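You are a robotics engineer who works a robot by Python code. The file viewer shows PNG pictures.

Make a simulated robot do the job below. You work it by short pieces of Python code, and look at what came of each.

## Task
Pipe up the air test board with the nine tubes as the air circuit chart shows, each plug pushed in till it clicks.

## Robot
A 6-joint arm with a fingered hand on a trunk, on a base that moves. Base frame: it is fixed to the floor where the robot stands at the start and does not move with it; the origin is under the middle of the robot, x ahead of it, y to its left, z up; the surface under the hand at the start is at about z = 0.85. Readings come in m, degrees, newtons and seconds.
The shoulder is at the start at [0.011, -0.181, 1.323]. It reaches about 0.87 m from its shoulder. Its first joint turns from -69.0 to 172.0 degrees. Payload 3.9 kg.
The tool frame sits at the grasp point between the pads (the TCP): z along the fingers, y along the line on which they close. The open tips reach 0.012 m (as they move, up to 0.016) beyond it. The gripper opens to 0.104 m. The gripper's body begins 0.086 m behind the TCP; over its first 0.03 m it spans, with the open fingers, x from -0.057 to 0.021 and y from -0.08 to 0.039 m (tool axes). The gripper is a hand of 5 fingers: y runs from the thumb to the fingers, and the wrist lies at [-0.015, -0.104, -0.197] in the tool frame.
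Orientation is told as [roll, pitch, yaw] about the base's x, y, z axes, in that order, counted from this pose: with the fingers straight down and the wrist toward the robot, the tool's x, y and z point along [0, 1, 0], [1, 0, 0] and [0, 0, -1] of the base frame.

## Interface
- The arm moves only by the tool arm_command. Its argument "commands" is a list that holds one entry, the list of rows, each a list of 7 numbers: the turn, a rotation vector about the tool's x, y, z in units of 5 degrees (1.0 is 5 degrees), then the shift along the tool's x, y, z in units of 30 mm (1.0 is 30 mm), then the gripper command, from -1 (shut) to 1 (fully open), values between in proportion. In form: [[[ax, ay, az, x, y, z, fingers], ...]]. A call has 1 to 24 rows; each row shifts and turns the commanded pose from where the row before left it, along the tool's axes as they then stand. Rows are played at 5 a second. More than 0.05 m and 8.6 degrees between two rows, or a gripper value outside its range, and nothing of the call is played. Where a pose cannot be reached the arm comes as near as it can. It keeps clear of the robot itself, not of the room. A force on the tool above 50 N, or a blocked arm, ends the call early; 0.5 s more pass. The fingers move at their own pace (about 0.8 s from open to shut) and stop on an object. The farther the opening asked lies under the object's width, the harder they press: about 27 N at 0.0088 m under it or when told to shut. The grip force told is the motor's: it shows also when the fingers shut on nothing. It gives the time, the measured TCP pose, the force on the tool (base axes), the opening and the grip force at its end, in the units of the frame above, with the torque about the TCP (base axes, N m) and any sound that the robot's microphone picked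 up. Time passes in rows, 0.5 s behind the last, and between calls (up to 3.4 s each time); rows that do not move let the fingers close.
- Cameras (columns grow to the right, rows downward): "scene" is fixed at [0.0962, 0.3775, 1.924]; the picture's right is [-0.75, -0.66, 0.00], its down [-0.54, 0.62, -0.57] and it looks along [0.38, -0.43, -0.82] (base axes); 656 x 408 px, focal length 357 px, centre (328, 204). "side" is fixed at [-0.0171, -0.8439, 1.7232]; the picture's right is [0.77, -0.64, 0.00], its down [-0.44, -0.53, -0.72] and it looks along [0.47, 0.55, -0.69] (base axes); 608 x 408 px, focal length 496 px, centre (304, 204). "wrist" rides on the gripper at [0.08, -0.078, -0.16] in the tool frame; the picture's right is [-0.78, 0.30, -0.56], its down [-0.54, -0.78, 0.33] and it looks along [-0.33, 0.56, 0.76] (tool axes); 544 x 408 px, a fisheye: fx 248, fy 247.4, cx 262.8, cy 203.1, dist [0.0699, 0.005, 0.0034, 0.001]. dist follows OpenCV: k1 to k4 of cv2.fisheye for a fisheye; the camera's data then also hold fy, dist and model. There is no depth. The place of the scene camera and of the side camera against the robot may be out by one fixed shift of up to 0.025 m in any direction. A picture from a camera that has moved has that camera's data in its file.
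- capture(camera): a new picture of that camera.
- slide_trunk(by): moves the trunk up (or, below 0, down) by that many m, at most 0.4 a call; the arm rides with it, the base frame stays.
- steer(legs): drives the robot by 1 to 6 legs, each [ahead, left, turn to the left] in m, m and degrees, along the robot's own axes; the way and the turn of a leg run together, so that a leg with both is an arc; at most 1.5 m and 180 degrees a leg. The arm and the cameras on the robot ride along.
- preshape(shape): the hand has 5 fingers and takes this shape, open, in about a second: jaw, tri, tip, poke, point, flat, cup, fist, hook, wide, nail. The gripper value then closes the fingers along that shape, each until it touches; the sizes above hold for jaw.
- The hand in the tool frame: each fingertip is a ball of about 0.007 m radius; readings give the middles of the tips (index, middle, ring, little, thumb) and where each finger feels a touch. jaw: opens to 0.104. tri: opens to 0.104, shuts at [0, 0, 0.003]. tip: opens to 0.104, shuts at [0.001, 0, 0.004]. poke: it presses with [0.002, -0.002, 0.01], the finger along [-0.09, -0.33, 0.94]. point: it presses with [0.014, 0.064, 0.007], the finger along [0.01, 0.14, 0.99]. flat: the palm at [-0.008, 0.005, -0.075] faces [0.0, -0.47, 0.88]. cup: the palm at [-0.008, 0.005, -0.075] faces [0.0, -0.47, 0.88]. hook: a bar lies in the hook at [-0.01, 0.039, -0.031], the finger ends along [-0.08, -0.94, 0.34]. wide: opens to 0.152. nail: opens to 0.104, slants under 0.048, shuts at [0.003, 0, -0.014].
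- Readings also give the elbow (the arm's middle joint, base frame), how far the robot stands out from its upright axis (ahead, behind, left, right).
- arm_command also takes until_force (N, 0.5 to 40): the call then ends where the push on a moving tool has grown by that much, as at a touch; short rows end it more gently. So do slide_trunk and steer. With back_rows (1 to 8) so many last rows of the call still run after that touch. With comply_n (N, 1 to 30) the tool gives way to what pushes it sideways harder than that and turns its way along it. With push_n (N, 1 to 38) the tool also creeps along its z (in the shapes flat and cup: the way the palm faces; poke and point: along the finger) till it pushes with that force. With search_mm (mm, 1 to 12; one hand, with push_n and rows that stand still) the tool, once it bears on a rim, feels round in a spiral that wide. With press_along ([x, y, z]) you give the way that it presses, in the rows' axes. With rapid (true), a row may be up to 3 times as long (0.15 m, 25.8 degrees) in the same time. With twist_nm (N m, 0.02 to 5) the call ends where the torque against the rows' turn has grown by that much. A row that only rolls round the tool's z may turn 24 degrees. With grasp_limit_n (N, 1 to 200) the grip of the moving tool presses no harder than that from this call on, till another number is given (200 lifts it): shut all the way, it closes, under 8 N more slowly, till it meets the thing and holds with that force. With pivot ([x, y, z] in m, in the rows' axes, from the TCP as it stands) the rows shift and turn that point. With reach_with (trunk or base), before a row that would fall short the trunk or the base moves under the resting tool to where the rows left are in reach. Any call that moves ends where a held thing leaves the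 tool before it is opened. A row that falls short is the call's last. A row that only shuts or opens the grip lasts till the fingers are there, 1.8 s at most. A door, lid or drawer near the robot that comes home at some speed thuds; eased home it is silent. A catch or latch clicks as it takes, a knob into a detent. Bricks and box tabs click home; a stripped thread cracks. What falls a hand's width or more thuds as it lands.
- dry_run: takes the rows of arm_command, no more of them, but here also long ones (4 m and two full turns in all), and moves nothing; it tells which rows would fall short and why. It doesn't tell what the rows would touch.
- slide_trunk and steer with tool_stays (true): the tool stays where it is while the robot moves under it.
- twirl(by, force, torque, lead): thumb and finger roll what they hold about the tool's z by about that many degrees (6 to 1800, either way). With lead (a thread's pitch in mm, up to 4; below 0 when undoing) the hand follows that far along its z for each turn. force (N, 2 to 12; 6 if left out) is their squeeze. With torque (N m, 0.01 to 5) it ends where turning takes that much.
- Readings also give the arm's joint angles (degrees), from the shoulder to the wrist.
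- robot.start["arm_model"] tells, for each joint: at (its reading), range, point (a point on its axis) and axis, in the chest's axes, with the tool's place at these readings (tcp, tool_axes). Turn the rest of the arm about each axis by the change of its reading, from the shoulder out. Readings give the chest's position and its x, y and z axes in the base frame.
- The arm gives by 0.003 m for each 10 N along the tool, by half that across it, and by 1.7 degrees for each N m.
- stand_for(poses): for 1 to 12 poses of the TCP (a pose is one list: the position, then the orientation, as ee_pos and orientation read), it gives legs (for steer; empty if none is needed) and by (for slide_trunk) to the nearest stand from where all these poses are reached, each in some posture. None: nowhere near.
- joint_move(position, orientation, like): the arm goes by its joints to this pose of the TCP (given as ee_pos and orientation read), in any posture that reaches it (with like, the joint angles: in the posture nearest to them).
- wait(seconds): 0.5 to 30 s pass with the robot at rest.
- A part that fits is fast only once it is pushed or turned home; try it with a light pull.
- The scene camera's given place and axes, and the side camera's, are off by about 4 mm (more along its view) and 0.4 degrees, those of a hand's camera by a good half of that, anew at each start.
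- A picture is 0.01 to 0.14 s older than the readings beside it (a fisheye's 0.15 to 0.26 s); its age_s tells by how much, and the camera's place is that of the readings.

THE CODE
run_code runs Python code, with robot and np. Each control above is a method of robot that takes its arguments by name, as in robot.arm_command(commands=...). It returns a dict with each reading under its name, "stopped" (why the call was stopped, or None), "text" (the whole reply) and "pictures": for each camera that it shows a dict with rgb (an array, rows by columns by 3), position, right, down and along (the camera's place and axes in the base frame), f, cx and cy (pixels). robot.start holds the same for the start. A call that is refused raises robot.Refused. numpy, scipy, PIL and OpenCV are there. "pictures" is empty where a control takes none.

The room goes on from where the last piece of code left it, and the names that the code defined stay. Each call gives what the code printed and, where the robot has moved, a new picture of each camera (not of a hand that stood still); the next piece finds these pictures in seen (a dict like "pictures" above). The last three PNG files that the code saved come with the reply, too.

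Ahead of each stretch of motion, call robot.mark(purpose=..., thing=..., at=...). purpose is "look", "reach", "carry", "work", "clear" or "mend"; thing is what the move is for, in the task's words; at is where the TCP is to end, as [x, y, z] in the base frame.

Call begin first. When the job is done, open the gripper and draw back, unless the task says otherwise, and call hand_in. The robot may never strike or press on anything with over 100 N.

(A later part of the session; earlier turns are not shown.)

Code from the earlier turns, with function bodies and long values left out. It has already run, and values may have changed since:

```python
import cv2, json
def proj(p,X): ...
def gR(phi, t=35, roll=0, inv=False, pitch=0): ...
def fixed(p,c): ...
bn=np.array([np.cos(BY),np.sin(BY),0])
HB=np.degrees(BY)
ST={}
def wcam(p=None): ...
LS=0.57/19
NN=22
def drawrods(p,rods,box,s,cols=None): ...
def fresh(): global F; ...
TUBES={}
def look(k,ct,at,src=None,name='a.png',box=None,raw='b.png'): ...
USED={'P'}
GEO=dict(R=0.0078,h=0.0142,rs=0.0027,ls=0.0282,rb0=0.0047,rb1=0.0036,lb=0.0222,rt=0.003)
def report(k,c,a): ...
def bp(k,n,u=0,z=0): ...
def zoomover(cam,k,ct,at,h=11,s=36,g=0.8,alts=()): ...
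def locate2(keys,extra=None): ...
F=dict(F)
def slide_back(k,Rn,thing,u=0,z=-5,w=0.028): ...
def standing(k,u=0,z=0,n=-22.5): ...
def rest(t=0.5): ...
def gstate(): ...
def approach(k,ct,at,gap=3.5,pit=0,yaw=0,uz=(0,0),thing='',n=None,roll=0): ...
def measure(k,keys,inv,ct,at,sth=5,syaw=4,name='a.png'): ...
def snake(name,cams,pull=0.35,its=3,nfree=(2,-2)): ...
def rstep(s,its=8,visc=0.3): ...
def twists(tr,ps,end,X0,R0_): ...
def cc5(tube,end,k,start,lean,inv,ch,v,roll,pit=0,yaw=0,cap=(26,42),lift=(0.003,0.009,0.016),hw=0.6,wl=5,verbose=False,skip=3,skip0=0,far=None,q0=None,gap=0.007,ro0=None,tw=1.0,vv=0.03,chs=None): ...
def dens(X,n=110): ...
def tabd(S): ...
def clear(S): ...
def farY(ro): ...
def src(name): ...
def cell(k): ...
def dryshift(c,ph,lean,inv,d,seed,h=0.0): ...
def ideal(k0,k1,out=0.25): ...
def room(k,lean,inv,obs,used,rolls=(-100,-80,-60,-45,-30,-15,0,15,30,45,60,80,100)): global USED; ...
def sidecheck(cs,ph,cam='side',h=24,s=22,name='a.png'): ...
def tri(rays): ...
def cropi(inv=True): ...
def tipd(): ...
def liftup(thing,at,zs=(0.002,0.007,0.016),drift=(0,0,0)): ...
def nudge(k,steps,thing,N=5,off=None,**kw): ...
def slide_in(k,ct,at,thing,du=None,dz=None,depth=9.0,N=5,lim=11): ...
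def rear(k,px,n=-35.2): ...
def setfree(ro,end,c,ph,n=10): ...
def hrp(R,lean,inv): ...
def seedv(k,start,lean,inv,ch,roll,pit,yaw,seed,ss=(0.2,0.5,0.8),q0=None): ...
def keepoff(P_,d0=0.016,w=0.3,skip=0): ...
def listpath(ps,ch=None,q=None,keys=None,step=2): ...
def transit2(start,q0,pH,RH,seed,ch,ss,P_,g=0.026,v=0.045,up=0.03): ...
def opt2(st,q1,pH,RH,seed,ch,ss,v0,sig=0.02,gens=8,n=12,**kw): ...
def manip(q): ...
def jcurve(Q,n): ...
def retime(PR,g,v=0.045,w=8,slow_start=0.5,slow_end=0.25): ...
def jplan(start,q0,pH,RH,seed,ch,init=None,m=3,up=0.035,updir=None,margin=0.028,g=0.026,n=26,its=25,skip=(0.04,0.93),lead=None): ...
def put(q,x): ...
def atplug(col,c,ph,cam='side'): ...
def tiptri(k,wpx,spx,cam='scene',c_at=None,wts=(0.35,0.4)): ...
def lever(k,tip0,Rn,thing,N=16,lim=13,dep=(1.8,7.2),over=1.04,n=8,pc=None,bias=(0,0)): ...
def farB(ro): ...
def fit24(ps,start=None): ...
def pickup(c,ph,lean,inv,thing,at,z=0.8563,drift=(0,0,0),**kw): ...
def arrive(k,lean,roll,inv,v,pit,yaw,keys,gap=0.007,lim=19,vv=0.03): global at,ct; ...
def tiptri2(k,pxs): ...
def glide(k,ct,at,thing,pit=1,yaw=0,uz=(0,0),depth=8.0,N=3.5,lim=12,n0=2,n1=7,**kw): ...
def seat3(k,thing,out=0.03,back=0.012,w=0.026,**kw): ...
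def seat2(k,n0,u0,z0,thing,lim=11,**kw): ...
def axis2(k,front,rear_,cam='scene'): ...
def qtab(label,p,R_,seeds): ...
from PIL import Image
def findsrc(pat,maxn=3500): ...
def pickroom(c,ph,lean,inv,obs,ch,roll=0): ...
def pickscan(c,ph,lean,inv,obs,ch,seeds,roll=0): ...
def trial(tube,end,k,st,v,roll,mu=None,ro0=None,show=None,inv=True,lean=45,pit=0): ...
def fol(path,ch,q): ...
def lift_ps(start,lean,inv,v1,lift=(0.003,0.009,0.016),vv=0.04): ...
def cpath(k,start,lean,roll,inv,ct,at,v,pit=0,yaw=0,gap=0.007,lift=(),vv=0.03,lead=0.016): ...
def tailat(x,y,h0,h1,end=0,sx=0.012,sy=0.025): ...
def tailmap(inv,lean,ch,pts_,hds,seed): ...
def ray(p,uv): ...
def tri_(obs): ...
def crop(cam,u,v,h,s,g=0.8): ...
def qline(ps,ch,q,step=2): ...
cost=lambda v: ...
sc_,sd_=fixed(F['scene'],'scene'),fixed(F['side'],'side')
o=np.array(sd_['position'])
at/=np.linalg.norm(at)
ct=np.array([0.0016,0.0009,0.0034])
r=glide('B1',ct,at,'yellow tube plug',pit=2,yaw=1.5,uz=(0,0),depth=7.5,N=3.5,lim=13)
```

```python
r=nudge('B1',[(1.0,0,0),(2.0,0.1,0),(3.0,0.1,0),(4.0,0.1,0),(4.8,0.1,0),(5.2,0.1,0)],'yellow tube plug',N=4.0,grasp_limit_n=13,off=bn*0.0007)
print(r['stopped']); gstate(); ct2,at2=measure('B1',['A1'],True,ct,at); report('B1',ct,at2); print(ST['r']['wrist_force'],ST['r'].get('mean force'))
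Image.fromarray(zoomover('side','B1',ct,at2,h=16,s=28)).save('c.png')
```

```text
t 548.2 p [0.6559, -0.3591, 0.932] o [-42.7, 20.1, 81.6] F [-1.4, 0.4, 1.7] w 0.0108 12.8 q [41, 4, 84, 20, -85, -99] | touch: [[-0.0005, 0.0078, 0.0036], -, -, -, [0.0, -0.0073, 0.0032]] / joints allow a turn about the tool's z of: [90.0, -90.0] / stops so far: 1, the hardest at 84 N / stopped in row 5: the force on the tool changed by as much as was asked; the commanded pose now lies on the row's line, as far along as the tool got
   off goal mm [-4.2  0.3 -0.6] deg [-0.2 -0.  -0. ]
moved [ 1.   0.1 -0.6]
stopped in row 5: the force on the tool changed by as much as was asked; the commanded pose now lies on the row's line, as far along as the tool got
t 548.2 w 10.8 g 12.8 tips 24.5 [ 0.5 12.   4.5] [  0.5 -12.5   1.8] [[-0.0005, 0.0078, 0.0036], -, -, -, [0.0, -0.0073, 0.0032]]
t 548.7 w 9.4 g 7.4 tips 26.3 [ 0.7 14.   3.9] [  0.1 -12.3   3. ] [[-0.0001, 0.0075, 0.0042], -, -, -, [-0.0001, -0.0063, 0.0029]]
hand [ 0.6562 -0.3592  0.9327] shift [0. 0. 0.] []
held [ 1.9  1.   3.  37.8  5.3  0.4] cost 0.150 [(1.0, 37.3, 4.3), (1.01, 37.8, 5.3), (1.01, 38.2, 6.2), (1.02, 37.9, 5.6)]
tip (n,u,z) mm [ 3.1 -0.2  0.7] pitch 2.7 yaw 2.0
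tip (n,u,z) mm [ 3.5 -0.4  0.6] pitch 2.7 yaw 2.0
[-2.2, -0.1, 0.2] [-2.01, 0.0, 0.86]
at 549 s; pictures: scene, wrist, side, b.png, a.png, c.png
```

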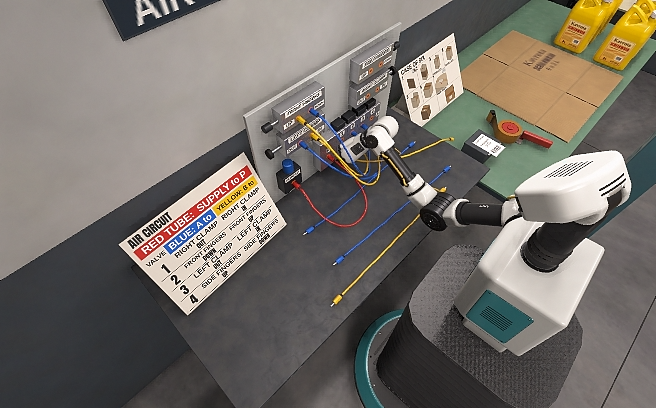

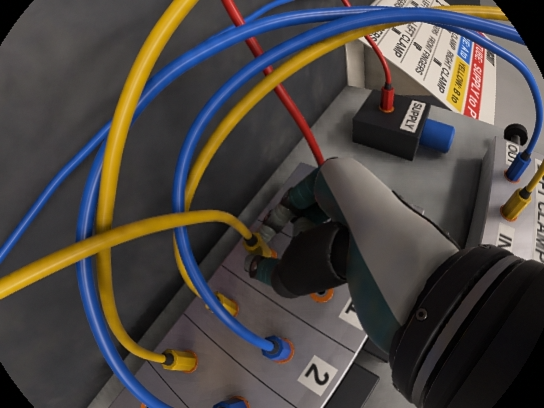

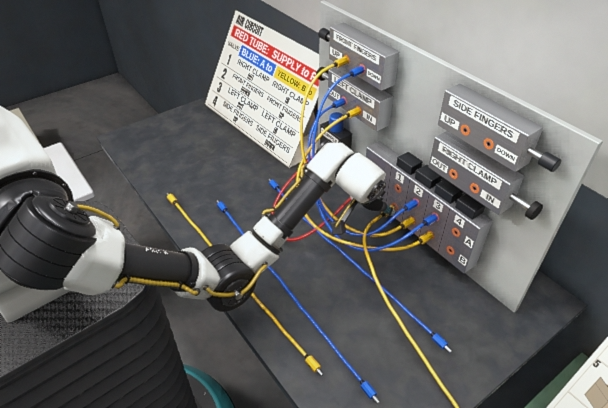

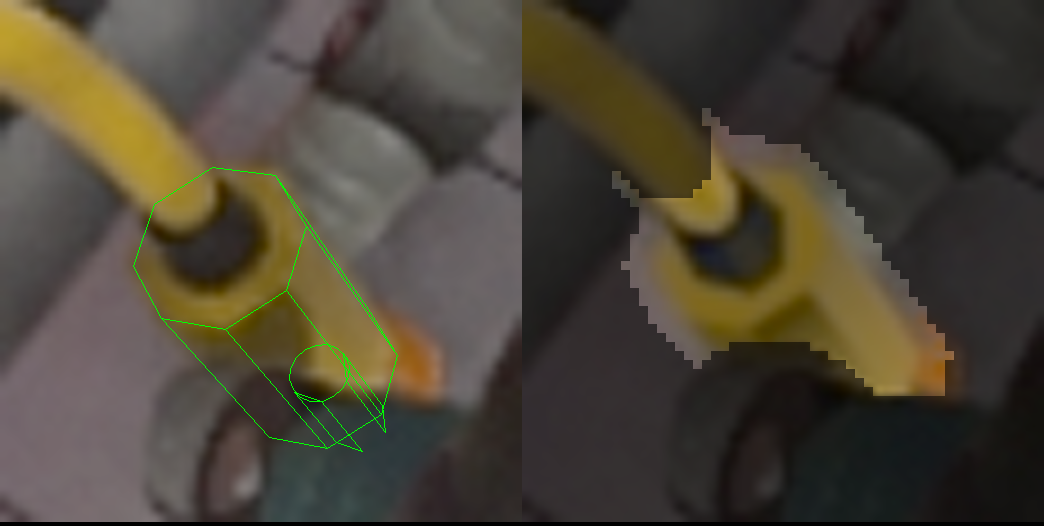

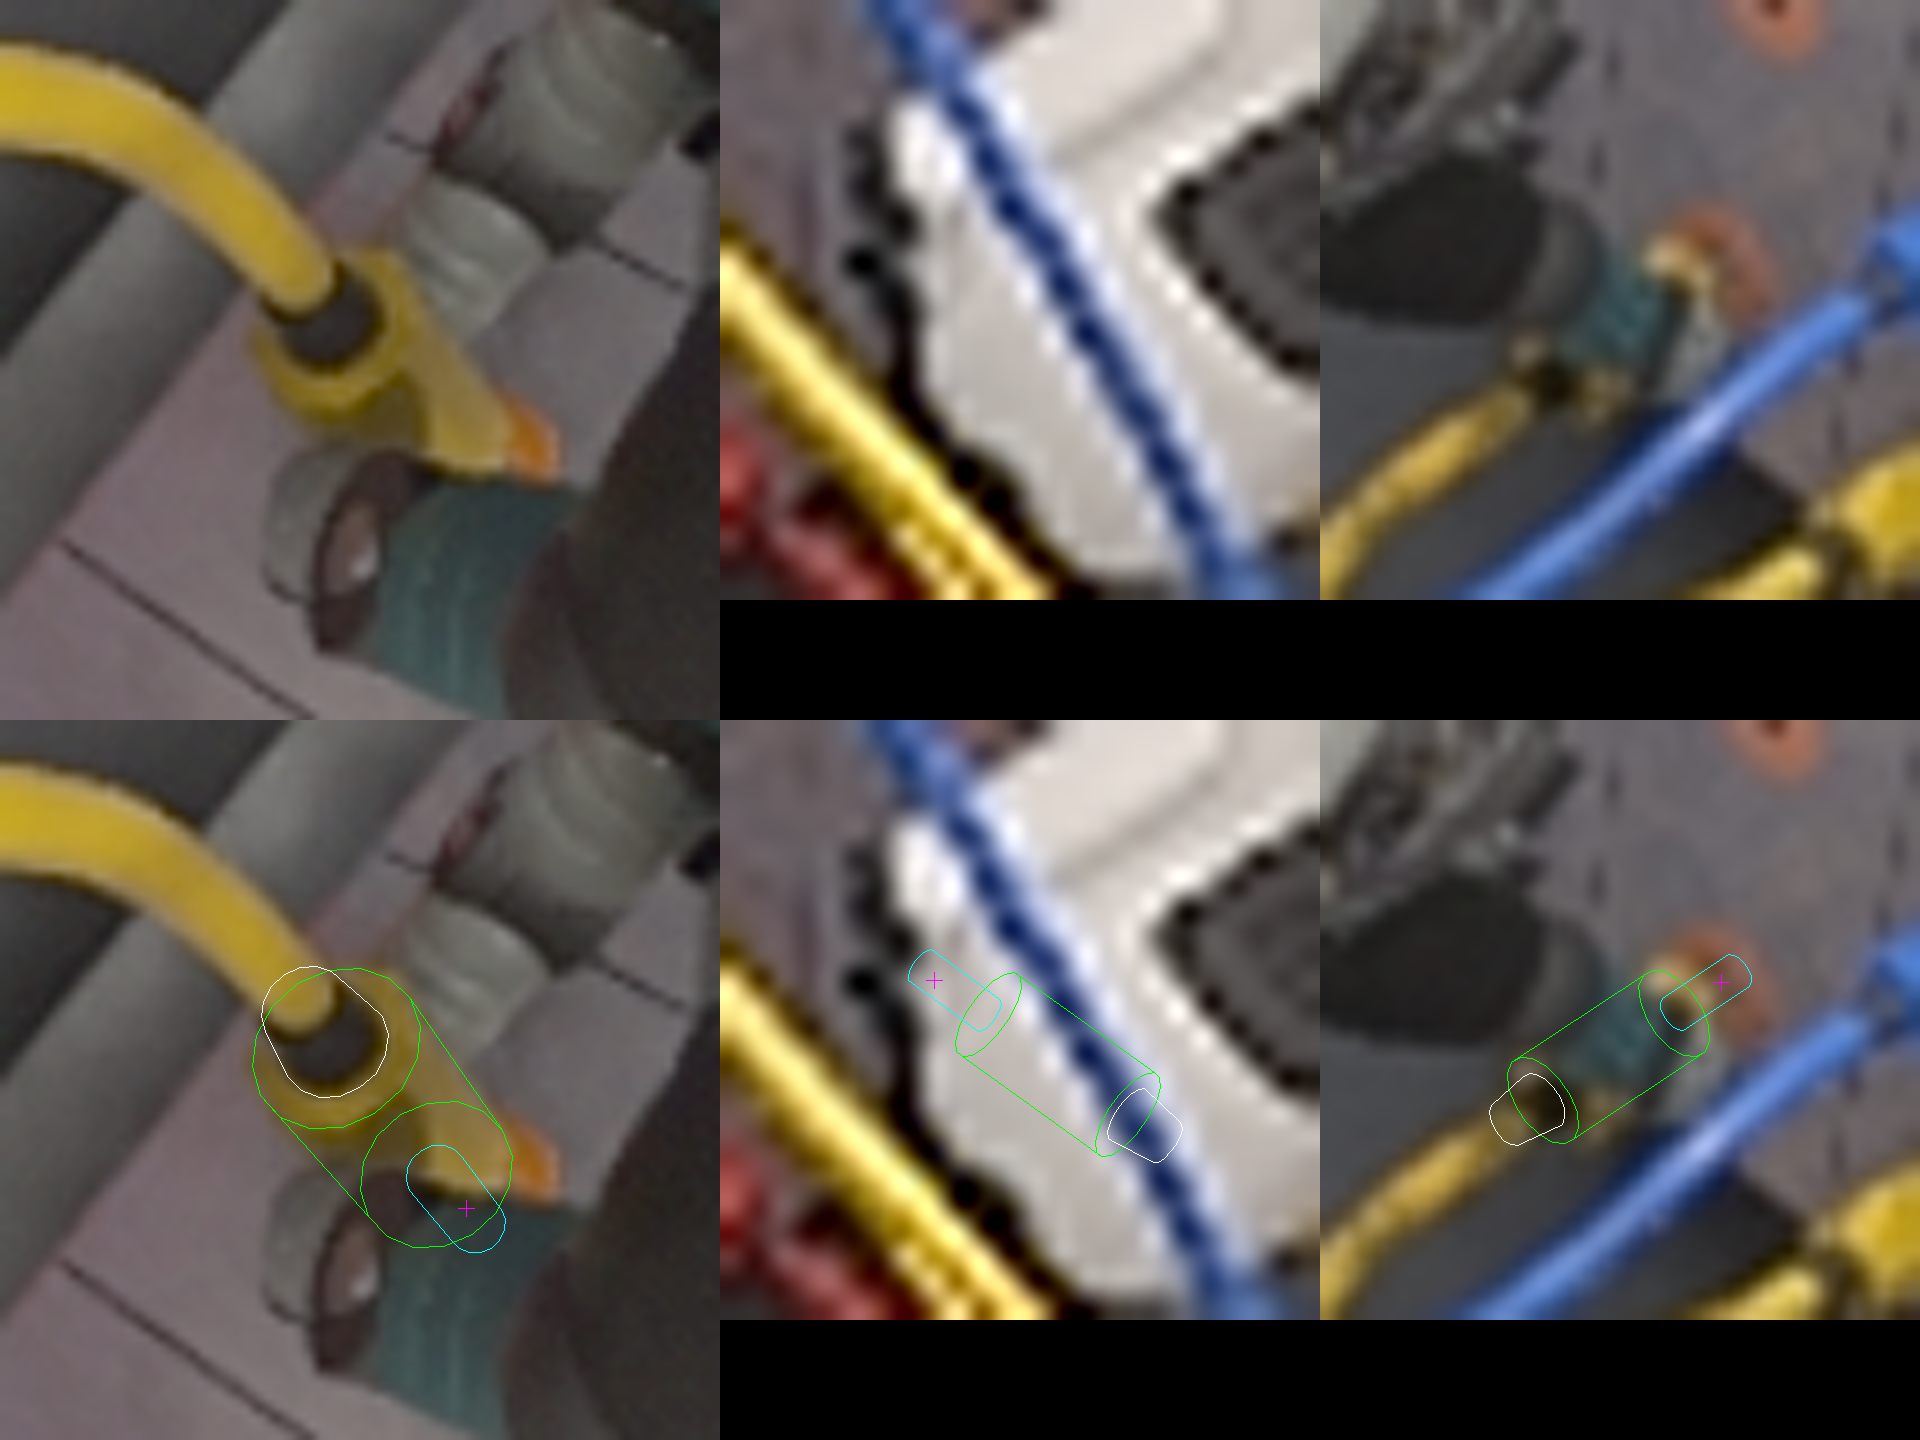

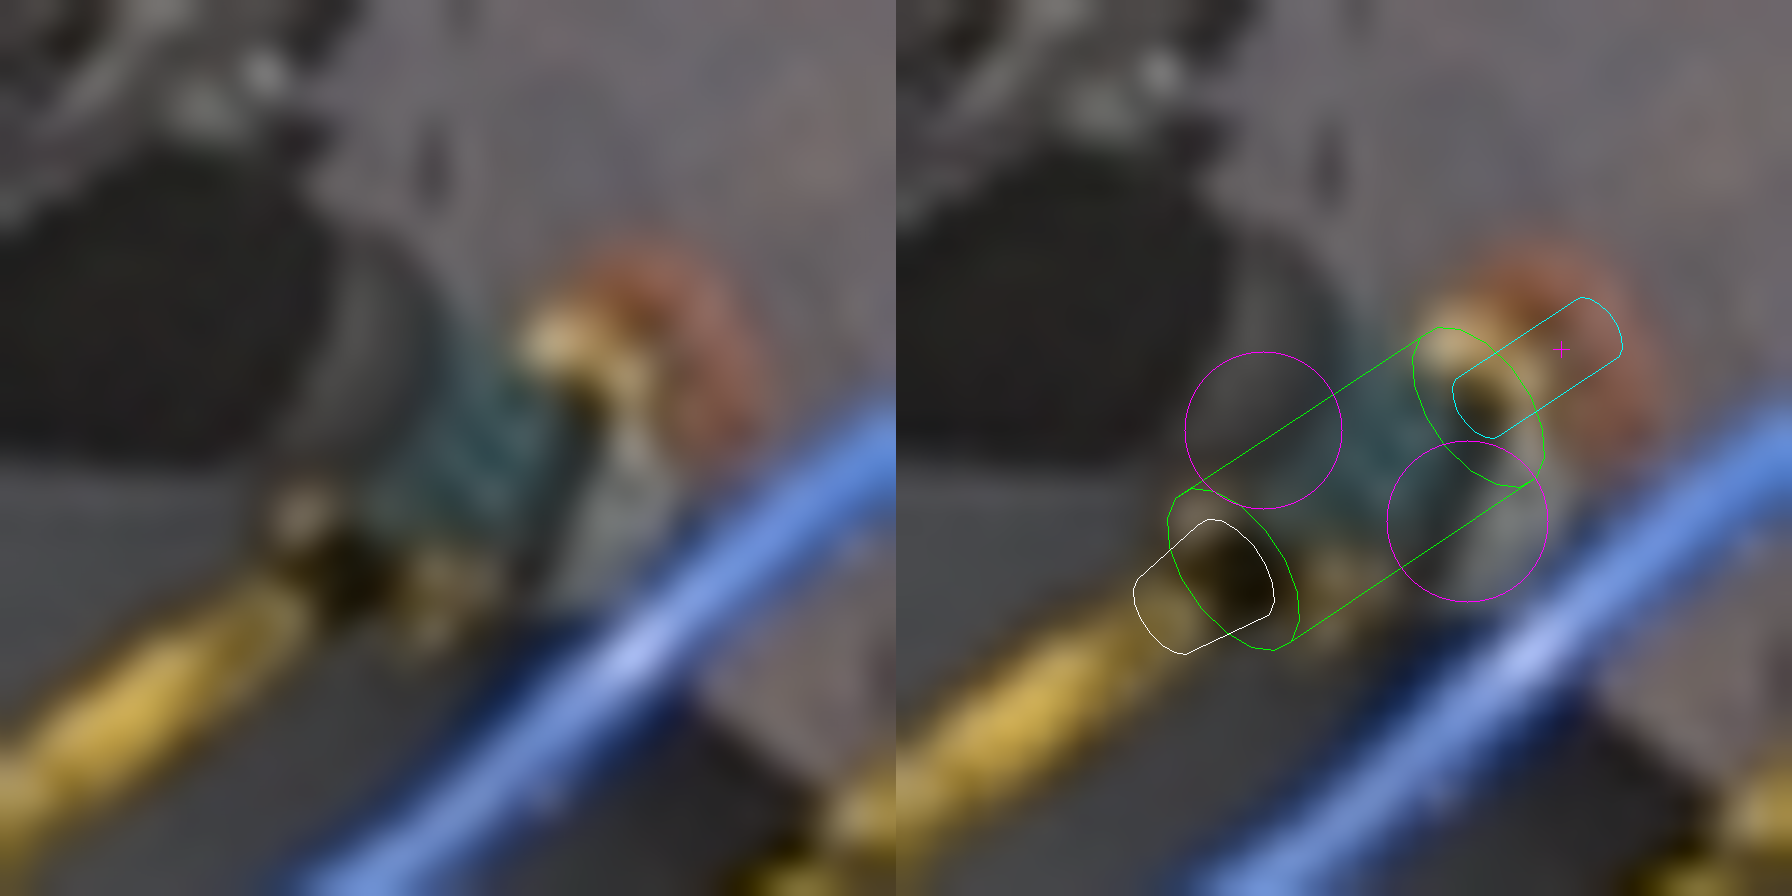

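```python
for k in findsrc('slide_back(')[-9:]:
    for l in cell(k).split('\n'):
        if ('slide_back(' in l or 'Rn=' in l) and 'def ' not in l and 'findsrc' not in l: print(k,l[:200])
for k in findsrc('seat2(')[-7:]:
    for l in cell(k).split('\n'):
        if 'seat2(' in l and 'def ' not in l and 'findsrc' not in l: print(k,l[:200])
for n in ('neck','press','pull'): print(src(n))
print(hrp(ST['R'],45,True))
```

```text
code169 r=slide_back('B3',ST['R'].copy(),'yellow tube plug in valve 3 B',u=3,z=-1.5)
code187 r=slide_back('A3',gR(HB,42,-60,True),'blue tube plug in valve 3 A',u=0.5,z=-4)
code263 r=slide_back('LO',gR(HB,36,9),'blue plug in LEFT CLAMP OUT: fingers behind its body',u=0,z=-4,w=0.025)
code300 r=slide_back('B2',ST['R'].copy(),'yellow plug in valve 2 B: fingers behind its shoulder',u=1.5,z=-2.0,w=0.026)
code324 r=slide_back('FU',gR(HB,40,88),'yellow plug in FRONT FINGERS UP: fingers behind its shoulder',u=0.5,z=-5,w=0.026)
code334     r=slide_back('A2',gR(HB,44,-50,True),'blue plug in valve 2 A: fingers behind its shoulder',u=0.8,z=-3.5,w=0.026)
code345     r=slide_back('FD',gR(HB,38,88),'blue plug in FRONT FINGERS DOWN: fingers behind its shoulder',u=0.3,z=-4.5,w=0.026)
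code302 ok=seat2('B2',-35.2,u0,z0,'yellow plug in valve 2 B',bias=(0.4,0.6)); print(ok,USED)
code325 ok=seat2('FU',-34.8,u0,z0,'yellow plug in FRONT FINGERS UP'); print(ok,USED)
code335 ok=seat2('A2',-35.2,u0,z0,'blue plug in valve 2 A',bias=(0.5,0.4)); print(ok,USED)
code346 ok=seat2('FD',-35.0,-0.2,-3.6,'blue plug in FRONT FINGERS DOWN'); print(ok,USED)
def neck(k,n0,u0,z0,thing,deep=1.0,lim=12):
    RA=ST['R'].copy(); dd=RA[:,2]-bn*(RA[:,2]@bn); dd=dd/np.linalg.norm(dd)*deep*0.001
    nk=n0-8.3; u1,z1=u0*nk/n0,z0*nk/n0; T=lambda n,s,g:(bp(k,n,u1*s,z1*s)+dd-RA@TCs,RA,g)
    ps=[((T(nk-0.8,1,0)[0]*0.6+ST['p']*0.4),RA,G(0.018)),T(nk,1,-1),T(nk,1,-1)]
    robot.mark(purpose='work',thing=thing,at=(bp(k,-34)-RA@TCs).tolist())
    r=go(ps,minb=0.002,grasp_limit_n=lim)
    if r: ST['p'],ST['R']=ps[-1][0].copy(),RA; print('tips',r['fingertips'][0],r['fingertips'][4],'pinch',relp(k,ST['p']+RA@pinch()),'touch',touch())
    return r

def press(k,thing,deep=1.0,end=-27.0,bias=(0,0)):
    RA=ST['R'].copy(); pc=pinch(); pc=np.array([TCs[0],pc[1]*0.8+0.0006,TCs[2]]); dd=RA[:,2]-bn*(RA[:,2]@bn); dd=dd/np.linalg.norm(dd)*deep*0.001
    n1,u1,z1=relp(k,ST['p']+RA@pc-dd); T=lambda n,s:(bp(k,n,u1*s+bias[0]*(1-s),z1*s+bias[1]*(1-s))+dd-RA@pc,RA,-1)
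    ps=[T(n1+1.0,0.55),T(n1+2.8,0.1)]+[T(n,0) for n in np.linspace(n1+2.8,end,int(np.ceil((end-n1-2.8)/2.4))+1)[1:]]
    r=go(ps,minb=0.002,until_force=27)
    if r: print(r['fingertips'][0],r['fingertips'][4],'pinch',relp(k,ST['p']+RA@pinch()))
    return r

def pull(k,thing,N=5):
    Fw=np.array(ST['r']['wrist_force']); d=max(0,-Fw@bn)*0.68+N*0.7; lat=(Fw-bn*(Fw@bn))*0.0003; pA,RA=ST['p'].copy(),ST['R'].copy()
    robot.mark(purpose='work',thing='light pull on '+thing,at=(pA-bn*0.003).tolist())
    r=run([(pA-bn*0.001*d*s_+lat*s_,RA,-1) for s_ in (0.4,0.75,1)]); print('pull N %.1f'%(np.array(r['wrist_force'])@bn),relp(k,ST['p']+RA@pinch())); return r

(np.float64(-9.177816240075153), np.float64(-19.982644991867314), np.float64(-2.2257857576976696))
at 549 s; pictures: none, as the robot has not moved
```

```python
r=slide_back('B1',gR(HB-1,42,-19,True),'yellow plug in valve 1 B: fingers behind its shoulder',u=-1.0,z=-0.8,w=0.026)
if r:
    rest(); fresh(); locate2(['A1']); gstate(); look('B1',*standing('B1',-1,-0.8),F)
```

```text
rows 5 ikerr 0.0000 limit margin 26 maxdq 3 board 0.010 table 0.073 min j4 84 min|j6| 85 end [38, 6, 90, 26, -89, -100]
t 550.8 p [0.6339, -0.3589, 0.9319] o [-42.2, 18.8, 84.9] F [-0.1, 0.6, -0.8] w 0.0243 0.1 q [37, 6, 91, 25, -89, -100] | joints allow a turn about the tool's z of: [90.0, -80.0] / stops so far: 1, the hardest at 84 N
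   off goal mm [-0.8 -0.7 -0.2] deg [ 0.2 -0.2 -0.4]
hand [ 0.6322 -0.3589  0.9316] shift [-0.   0.2  0.1] ['A1']
t 551.3 w 24.3 g 0.0 tips 42.3 [ 0.1 20.9  3.3] [ -0.1 -21.4   3.4] None
at 551 s; pictures: scene, wrist, side, a.png
```

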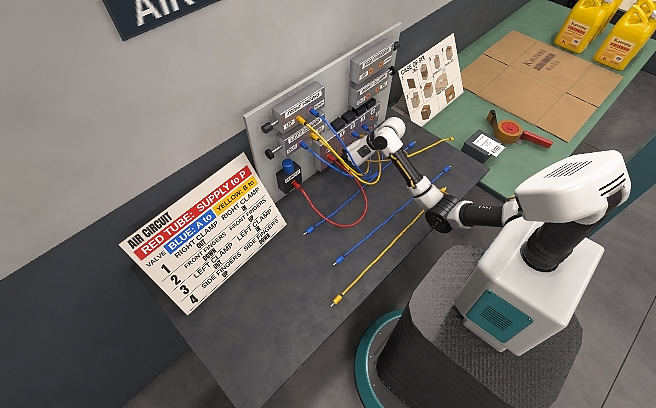

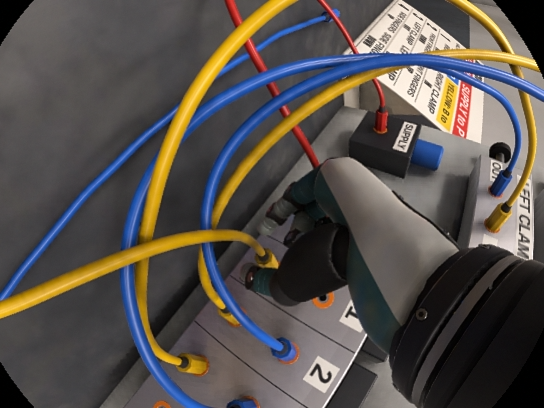

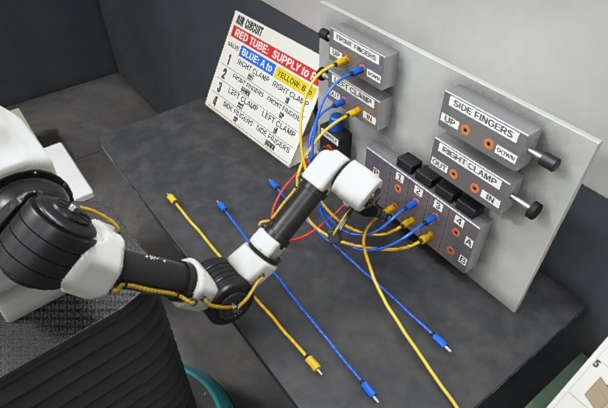

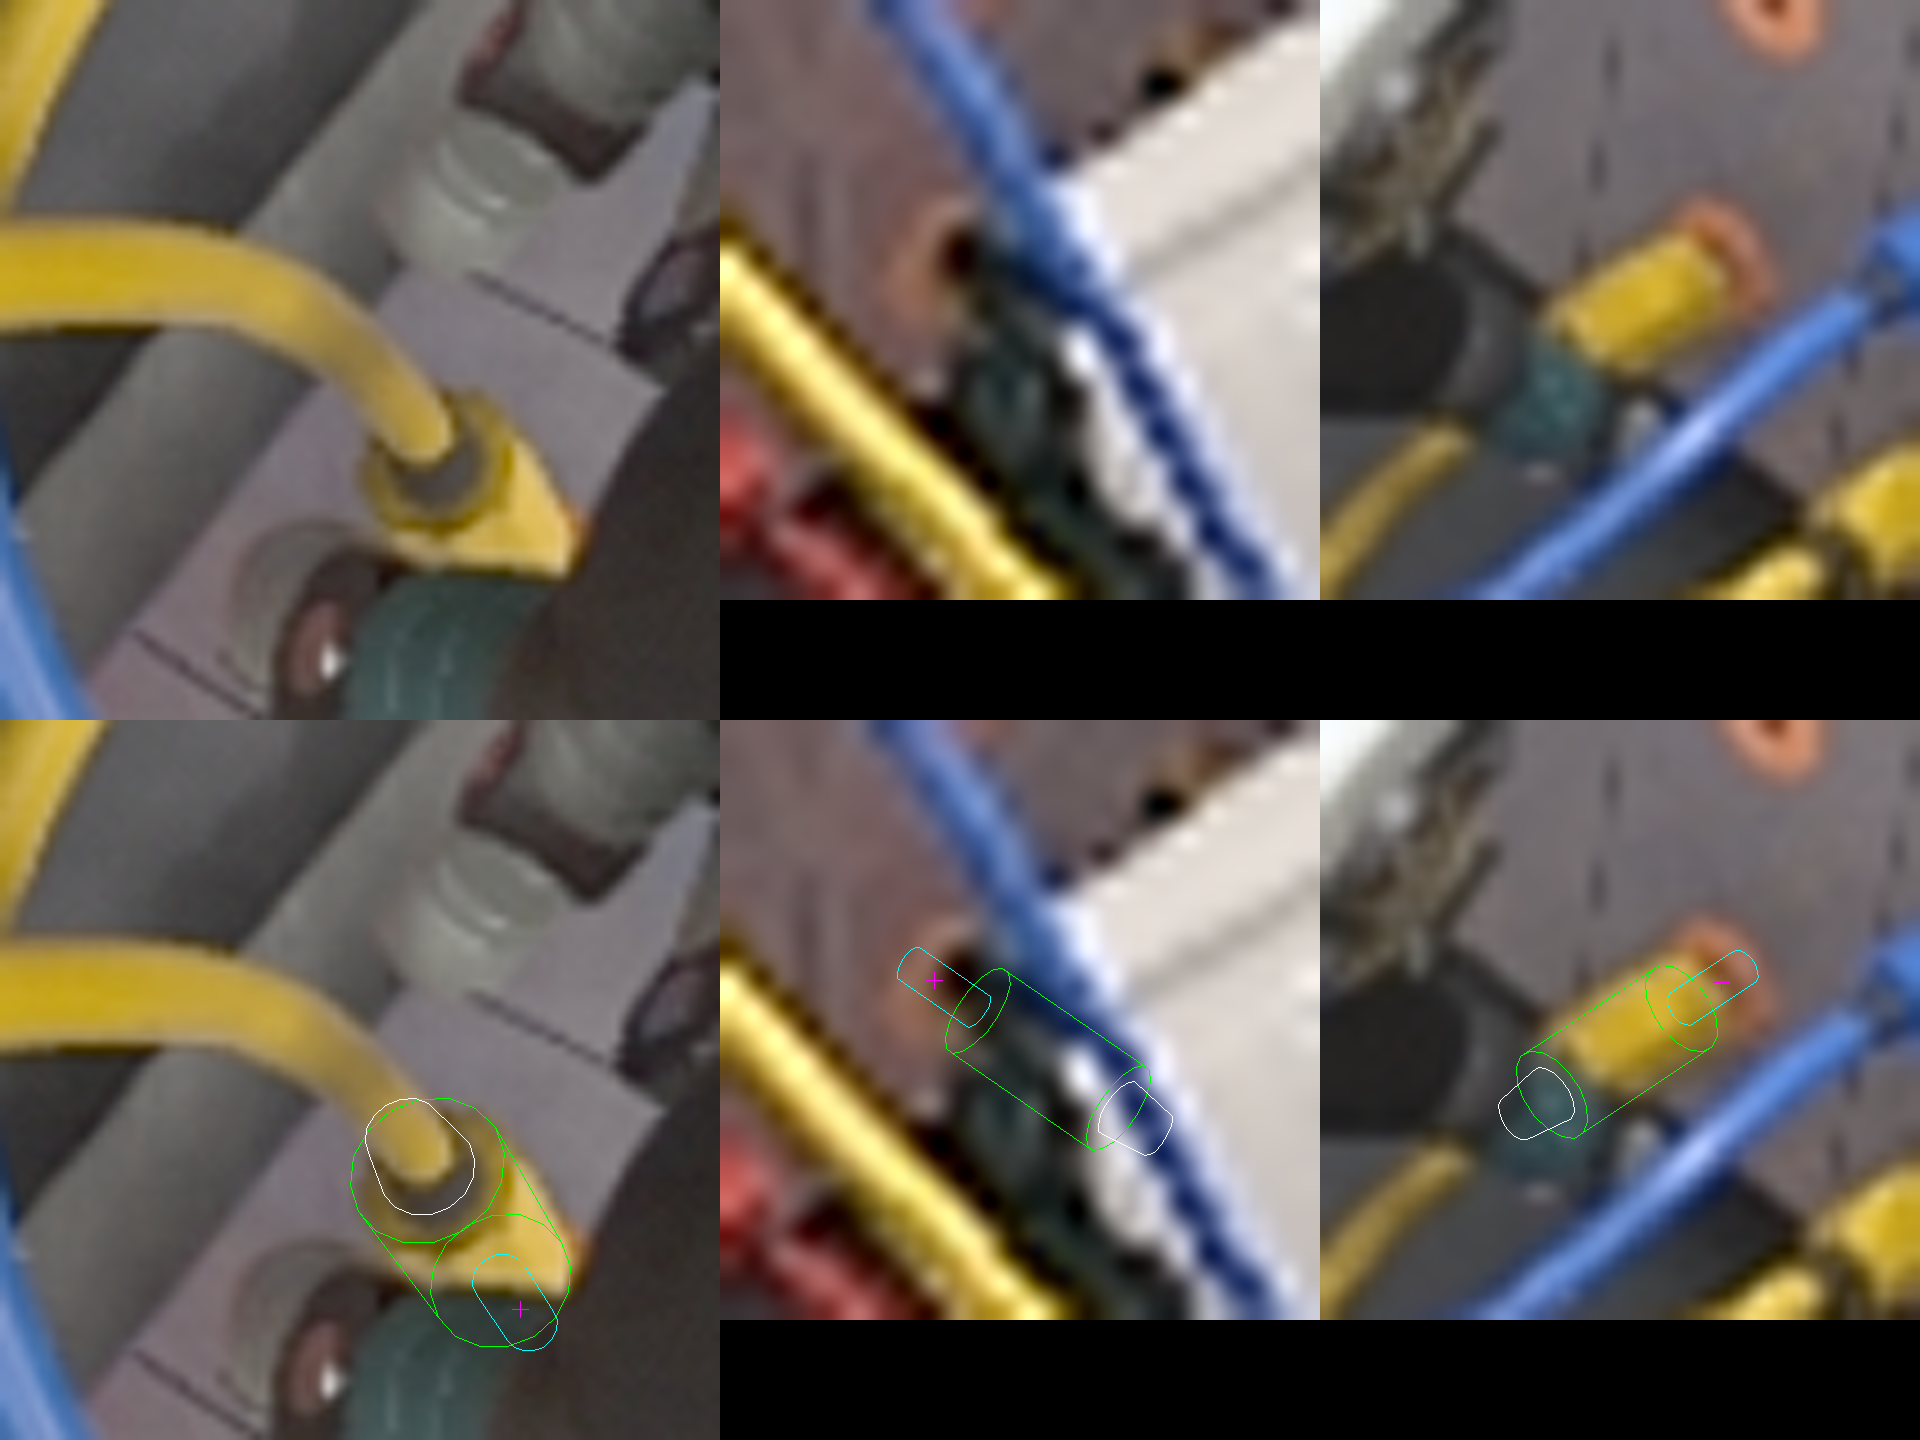

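```python
v_=tiptri2('B1',{'wrist':(436,463),'side':(1574,352)}); rear('B1',(436,463),n=-34.2); print(GEO)
Image.fromarray(zoomover('side','B1',*standing('B1',-0.6,-0.2,n=-21),h=16,s=28)).save('c.png')
```

```text
tip [-29.9  -0.4  -2.7] res [ 0.4 -0.2  0.5  1.1]
rear u,z [-1.7 -0.7]
{'R': 0.00762, 'h': 0.0139, 'rs': 0.0029, 'ls': 0.0272, 'rb0': 0.0046, 'rb1': 0.0036, 'lb': 0.0215, 'rt': 0.0027}
at 551 s; pictures: c.png
```

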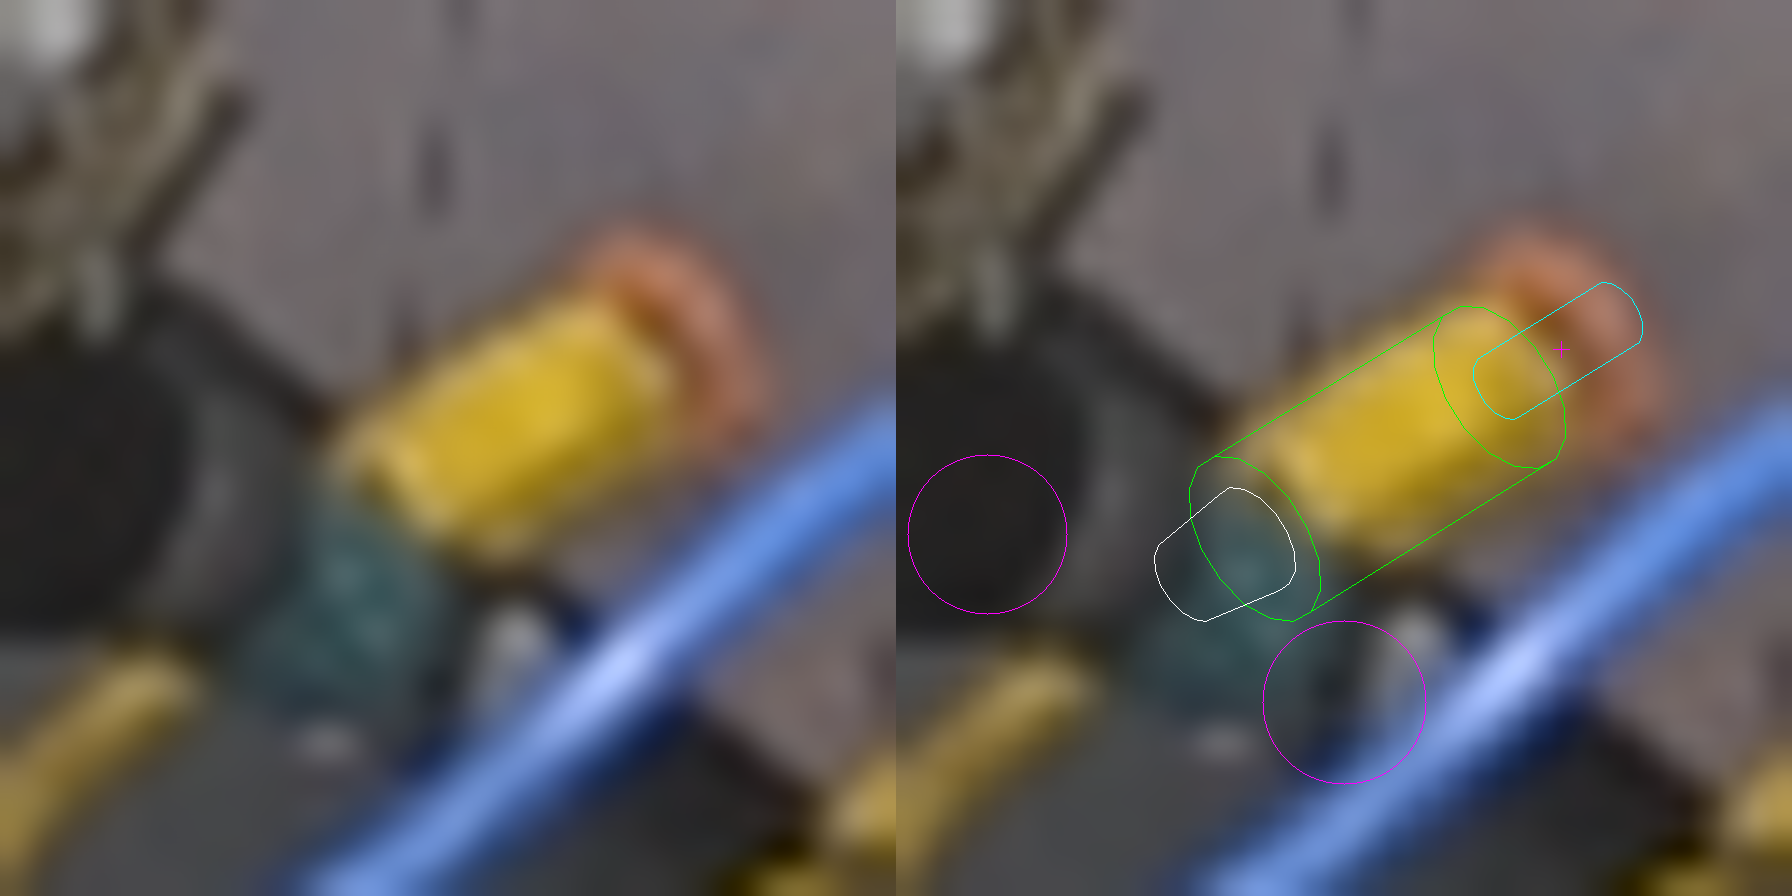

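```python
ok=seat2('B1',-34.8,-1.4,-0.5,'yellow plug in valve 1 B',bias=(0.2,0.3)); print(ok,USED)
```

```text
rows 3 ikerr 0.0000 limit margin 27 maxdq 1 board 0.031 table 0.073 min j4 89 min|j6| 88 end [38, 6, 89, 26, -88, -100]
t 552.4 p [0.6379, -0.3595, 0.9332] o [-42.1, 18.8, 85.0] F [0.1, 0.4, 0.2] w 0.0047 5.6 q [38, 6, 89, 25, -88, -100] | touch: [[-0.0022, 0.0063, 0.0065], -, -, -, [-0.0019, -0.0087, 0.0067]] / joints allow a turn about the tool's z of: [90.0, -80.0] / stops so far: 1, the hardest at 84 N
   off goal mm [ 0.4 -0.1  1.9] deg [-0.1  0.1 -0. ]
tips [0.0008, 0.0103, 0.0051] [0.0, -0.0121, 0.0033] pinch [-41.2  -4.3  -1.4] touch [[-0.0022, 0.0063, 0.0065], -, -, -, [-0.0019, -0.0087, 0.0067]]
rows 8 ikerr 0.0000 limit margin 27 maxdq 1 board 0.015 table 0.073 min j4 84 min|j6| 86 end [41, 6, 84, 25, -86, -101]
t 554.2 p [0.6468, -0.3579, 0.9287] o [-41.3, 18.8, 85.3] F [-18.1, -0.3, -0.3] w 0.0066 11.3 q [40, 5, 85, 24, -87, -101] | touch: [[-0.0021, 0.005, 0.0065], -, -, -, [-0.0024, -0.0066, 0.0022]] / joints allow a turn about the tool's z of: [90.0, -80.0] / heard: snap / stops so far: 1, the hardest at 84 N
   off goal mm [-7.  -0.6 -3.1] deg [-0.1  0.8  0. ]
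[0.002, 0.0041, 0.0014] [0.0016, -0.0086, 0.0018] pinch [-34.8  -3.   -2.6]
t 555.3 p [0.6443, -0.3584, 0.9297] o [-42.0, 18.9, 85.0] F [5.1, -3.6, 0.1] w 0.0056 11.1 q [39, 5, 88, 25, -88, -100] | touch: [[0.0003, 0.0028, 0.0015], -, -, -, [-0.0014, -0.0027, 0.0007]] / joints allow a turn about the tool's z of: [90.0, -80.0] / stops so far: 1, the hardest at 84 N
   off goal mm [11.6 -1.   1.1] deg [-0.2 -0.7 -0.1]
pull N 5.3 [-36.7  -2.8  -2.6]
t 556.5 p [0.6308, -0.3448, 0.9603] o [-42.0, 18.9, 85.1] F [-0.1, 0.2, -0.6] w 0.0266 0.0 q [39, 4, 93, 23, -93, -98] | joints allow a turn about the tool's z of: [100.0, -80.0] / stops so far: 1, the hardest at 84 N
   off goal mm [-2.2  2.6  2.4] deg [-0.  -0.   0.1]
True {'FU', 'P', 'B3', 'LI', 'A3', 'LO', 'S', 'FD', 'B1', 'B2', 'A2'}
at 557 s; pictures: scene, wrist, side
```

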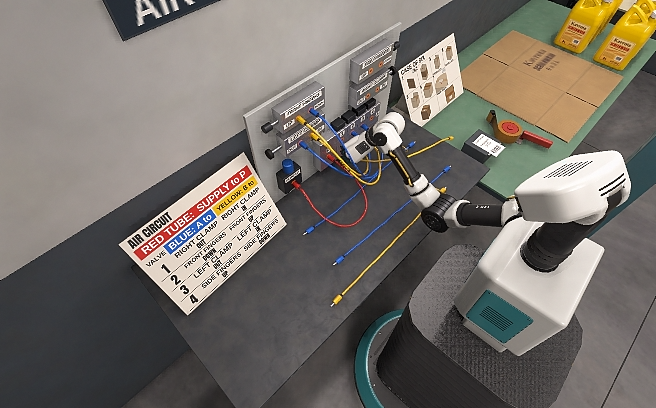

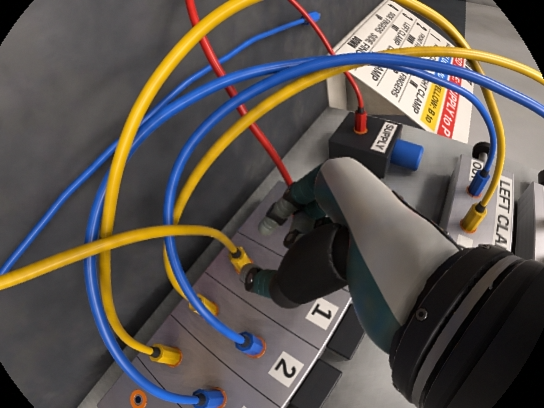

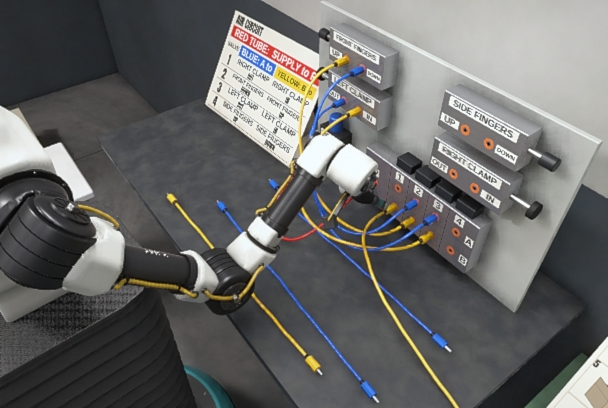

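```python
fresh(); sc_,sd_=fixed(F['scene'],'scene'),fixed(F['side'],'side'); wc=wcam(F['wrist'])
Image.fromarray(crop('scene',440,143,24,22,0.8)).save('c.png')
ro=TUBES['Y1'].copy(); ro.fix={}; ro.mem=[]
ctrl=np.array([bp('B1',-13.9),bp('B1',-60,0,3),(0.56,-0.375,0.95),(0.515,-0.43,0.94),(0.49,-0.52,0.90),(0.468,-0.63,0.868),(0.447,-0.735,0.856),(0.43,-0.80,0.83),(0.42,-0.88,0.77)])
from scipy.interpolate import CubicSpline
s_=np.r_[0,np.cumsum(np.linalg.norm(np.diff(ctrl,axis=0),axis=1))]; D_=CubicSpline(s_,ctrl)(np.linspace(0,s_[-1],400)); L_=np.r_[0,np.cumsum(np.linalg.norm(np.diff(D_,axis=0),axis=1))]
ro.X[:-1]=np.array([np.interp(np.arange(NN-1)*LS,L_,D_[:,j]) for j in range(3)]).T[::-1]; ro.X[-1]=bp('B1',-13.9)+bn*LS; ro.hold(1,bp('B1',-13.9),bn)
TUBES['Y1']=ro; print(L_[-1])
for n in ('Y2','B2','Y3','B3'): TUBES[n].X=snake(n,[sc_,sd_,wc])
TUBES['Y1'].X=snake('Y1',[sc_,sd_,wc],nfree=(0,-2)); print(TUBES['Y1'].X.round(3).tolist())
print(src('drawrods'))
```

```text
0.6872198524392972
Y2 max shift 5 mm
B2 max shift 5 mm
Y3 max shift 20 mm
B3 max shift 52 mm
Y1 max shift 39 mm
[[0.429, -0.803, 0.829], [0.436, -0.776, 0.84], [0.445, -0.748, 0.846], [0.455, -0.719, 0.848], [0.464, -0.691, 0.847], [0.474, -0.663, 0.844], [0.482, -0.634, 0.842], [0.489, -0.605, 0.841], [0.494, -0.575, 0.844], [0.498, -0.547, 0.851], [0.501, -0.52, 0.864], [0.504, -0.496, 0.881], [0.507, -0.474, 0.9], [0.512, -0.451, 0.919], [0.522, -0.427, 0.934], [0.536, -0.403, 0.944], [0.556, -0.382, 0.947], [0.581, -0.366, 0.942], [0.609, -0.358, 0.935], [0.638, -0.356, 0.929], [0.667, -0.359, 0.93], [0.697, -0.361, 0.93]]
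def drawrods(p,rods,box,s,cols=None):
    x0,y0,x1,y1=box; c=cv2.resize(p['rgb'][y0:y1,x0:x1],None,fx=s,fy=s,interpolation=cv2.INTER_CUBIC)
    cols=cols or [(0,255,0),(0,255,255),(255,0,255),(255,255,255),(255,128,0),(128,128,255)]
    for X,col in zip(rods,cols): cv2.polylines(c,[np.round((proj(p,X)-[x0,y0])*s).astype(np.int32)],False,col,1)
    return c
at 557 s; pictures: c.png
```

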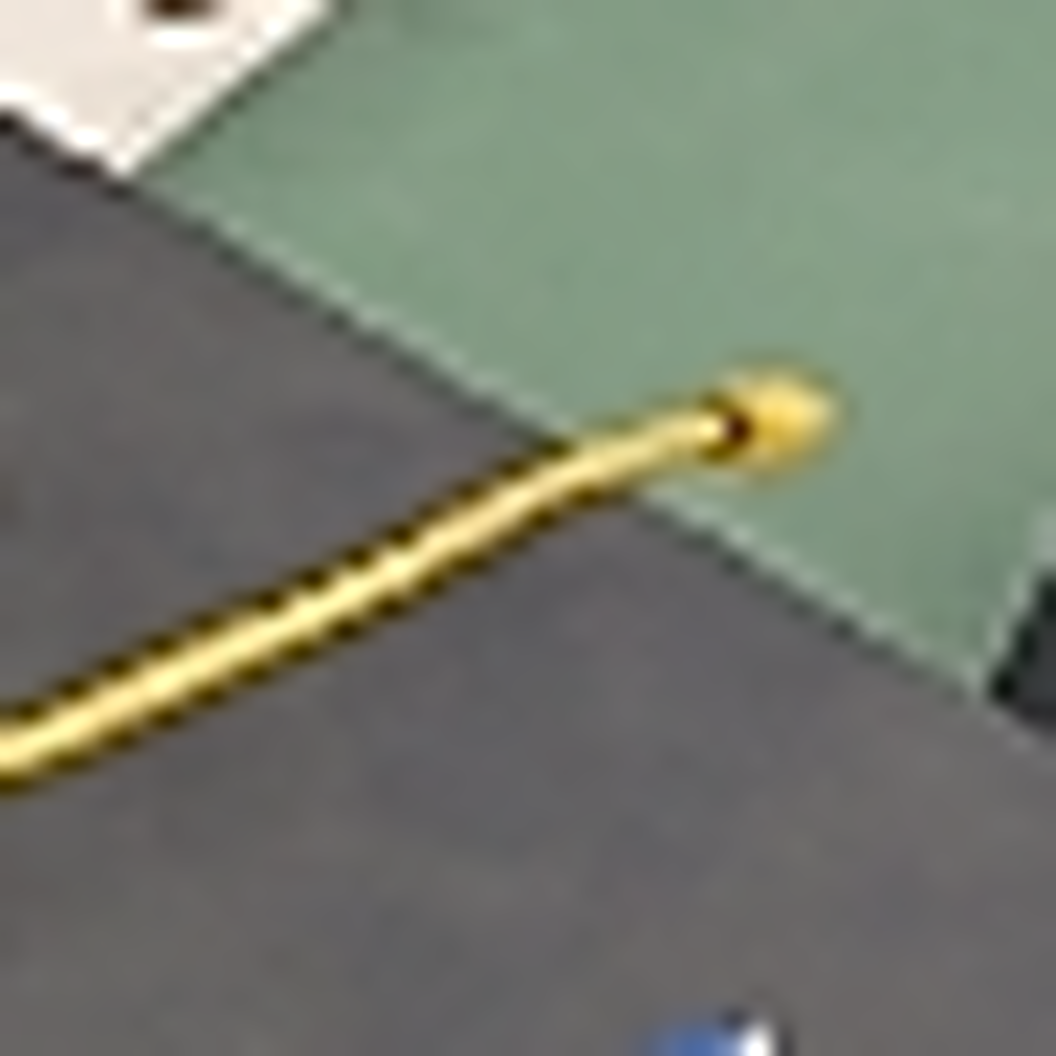

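```python
def polyd(U,Pl):
    Pl=np.array(Pl,float); A,B=Pl[:-1],Pl[1:]; t=np.clip(((U[:,None]-A)*(B-A)).sum(2)/((B-A)**2).sum(1),0,1); return np.linalg.norm(U[:,None]-A-t[...,None]*(B-A),axis=2).min(1)
def cross3(uv,cam1,Pl,cam2):
    o=np.array(cam1['position']); d=ray(cam1,uv); ts=np.linspace(0.6,1.9,1300); X=o+ts[:,None]*d; e=polyd(proj(cam2,X),Pl); return X[np.argmin(e)],e.min()
Image.fromarray(np.hstack([cv2.resize(F['side']['rgb'][190:408,330:480],None,fx=5,fy=5,interpolation=cv2.INTER_CUBIC),cv2.resize(F['scene']['rgb'][110:219,360:470],None,fx=10,fy=10,interpolation=cv2.INTER_CUBIC)])).save('a.png')
ks_=('Y2','B2','Y3','B3','Y1')
A_=drawrods(sc_,[TUBES[n].X for n in ks_],(280,95,460,215),5); B_=drawrods(sd_,[TUBES[n].X for n in ks_],(250,50,480,290),2.5); C_=drawrods(wc,[TUBES[n].X for n in ks_],(0,0,544,408),2)
o=np.zeros((1420,1500,3),np.uint8); o[:600,:900]=A_; o[:600,900:1475]=B_; o[600:1416,:1088]=C_; Image.fromarray(o).save('b.png')
```

```text
at 557 s; pictures: a.png, b.png
```

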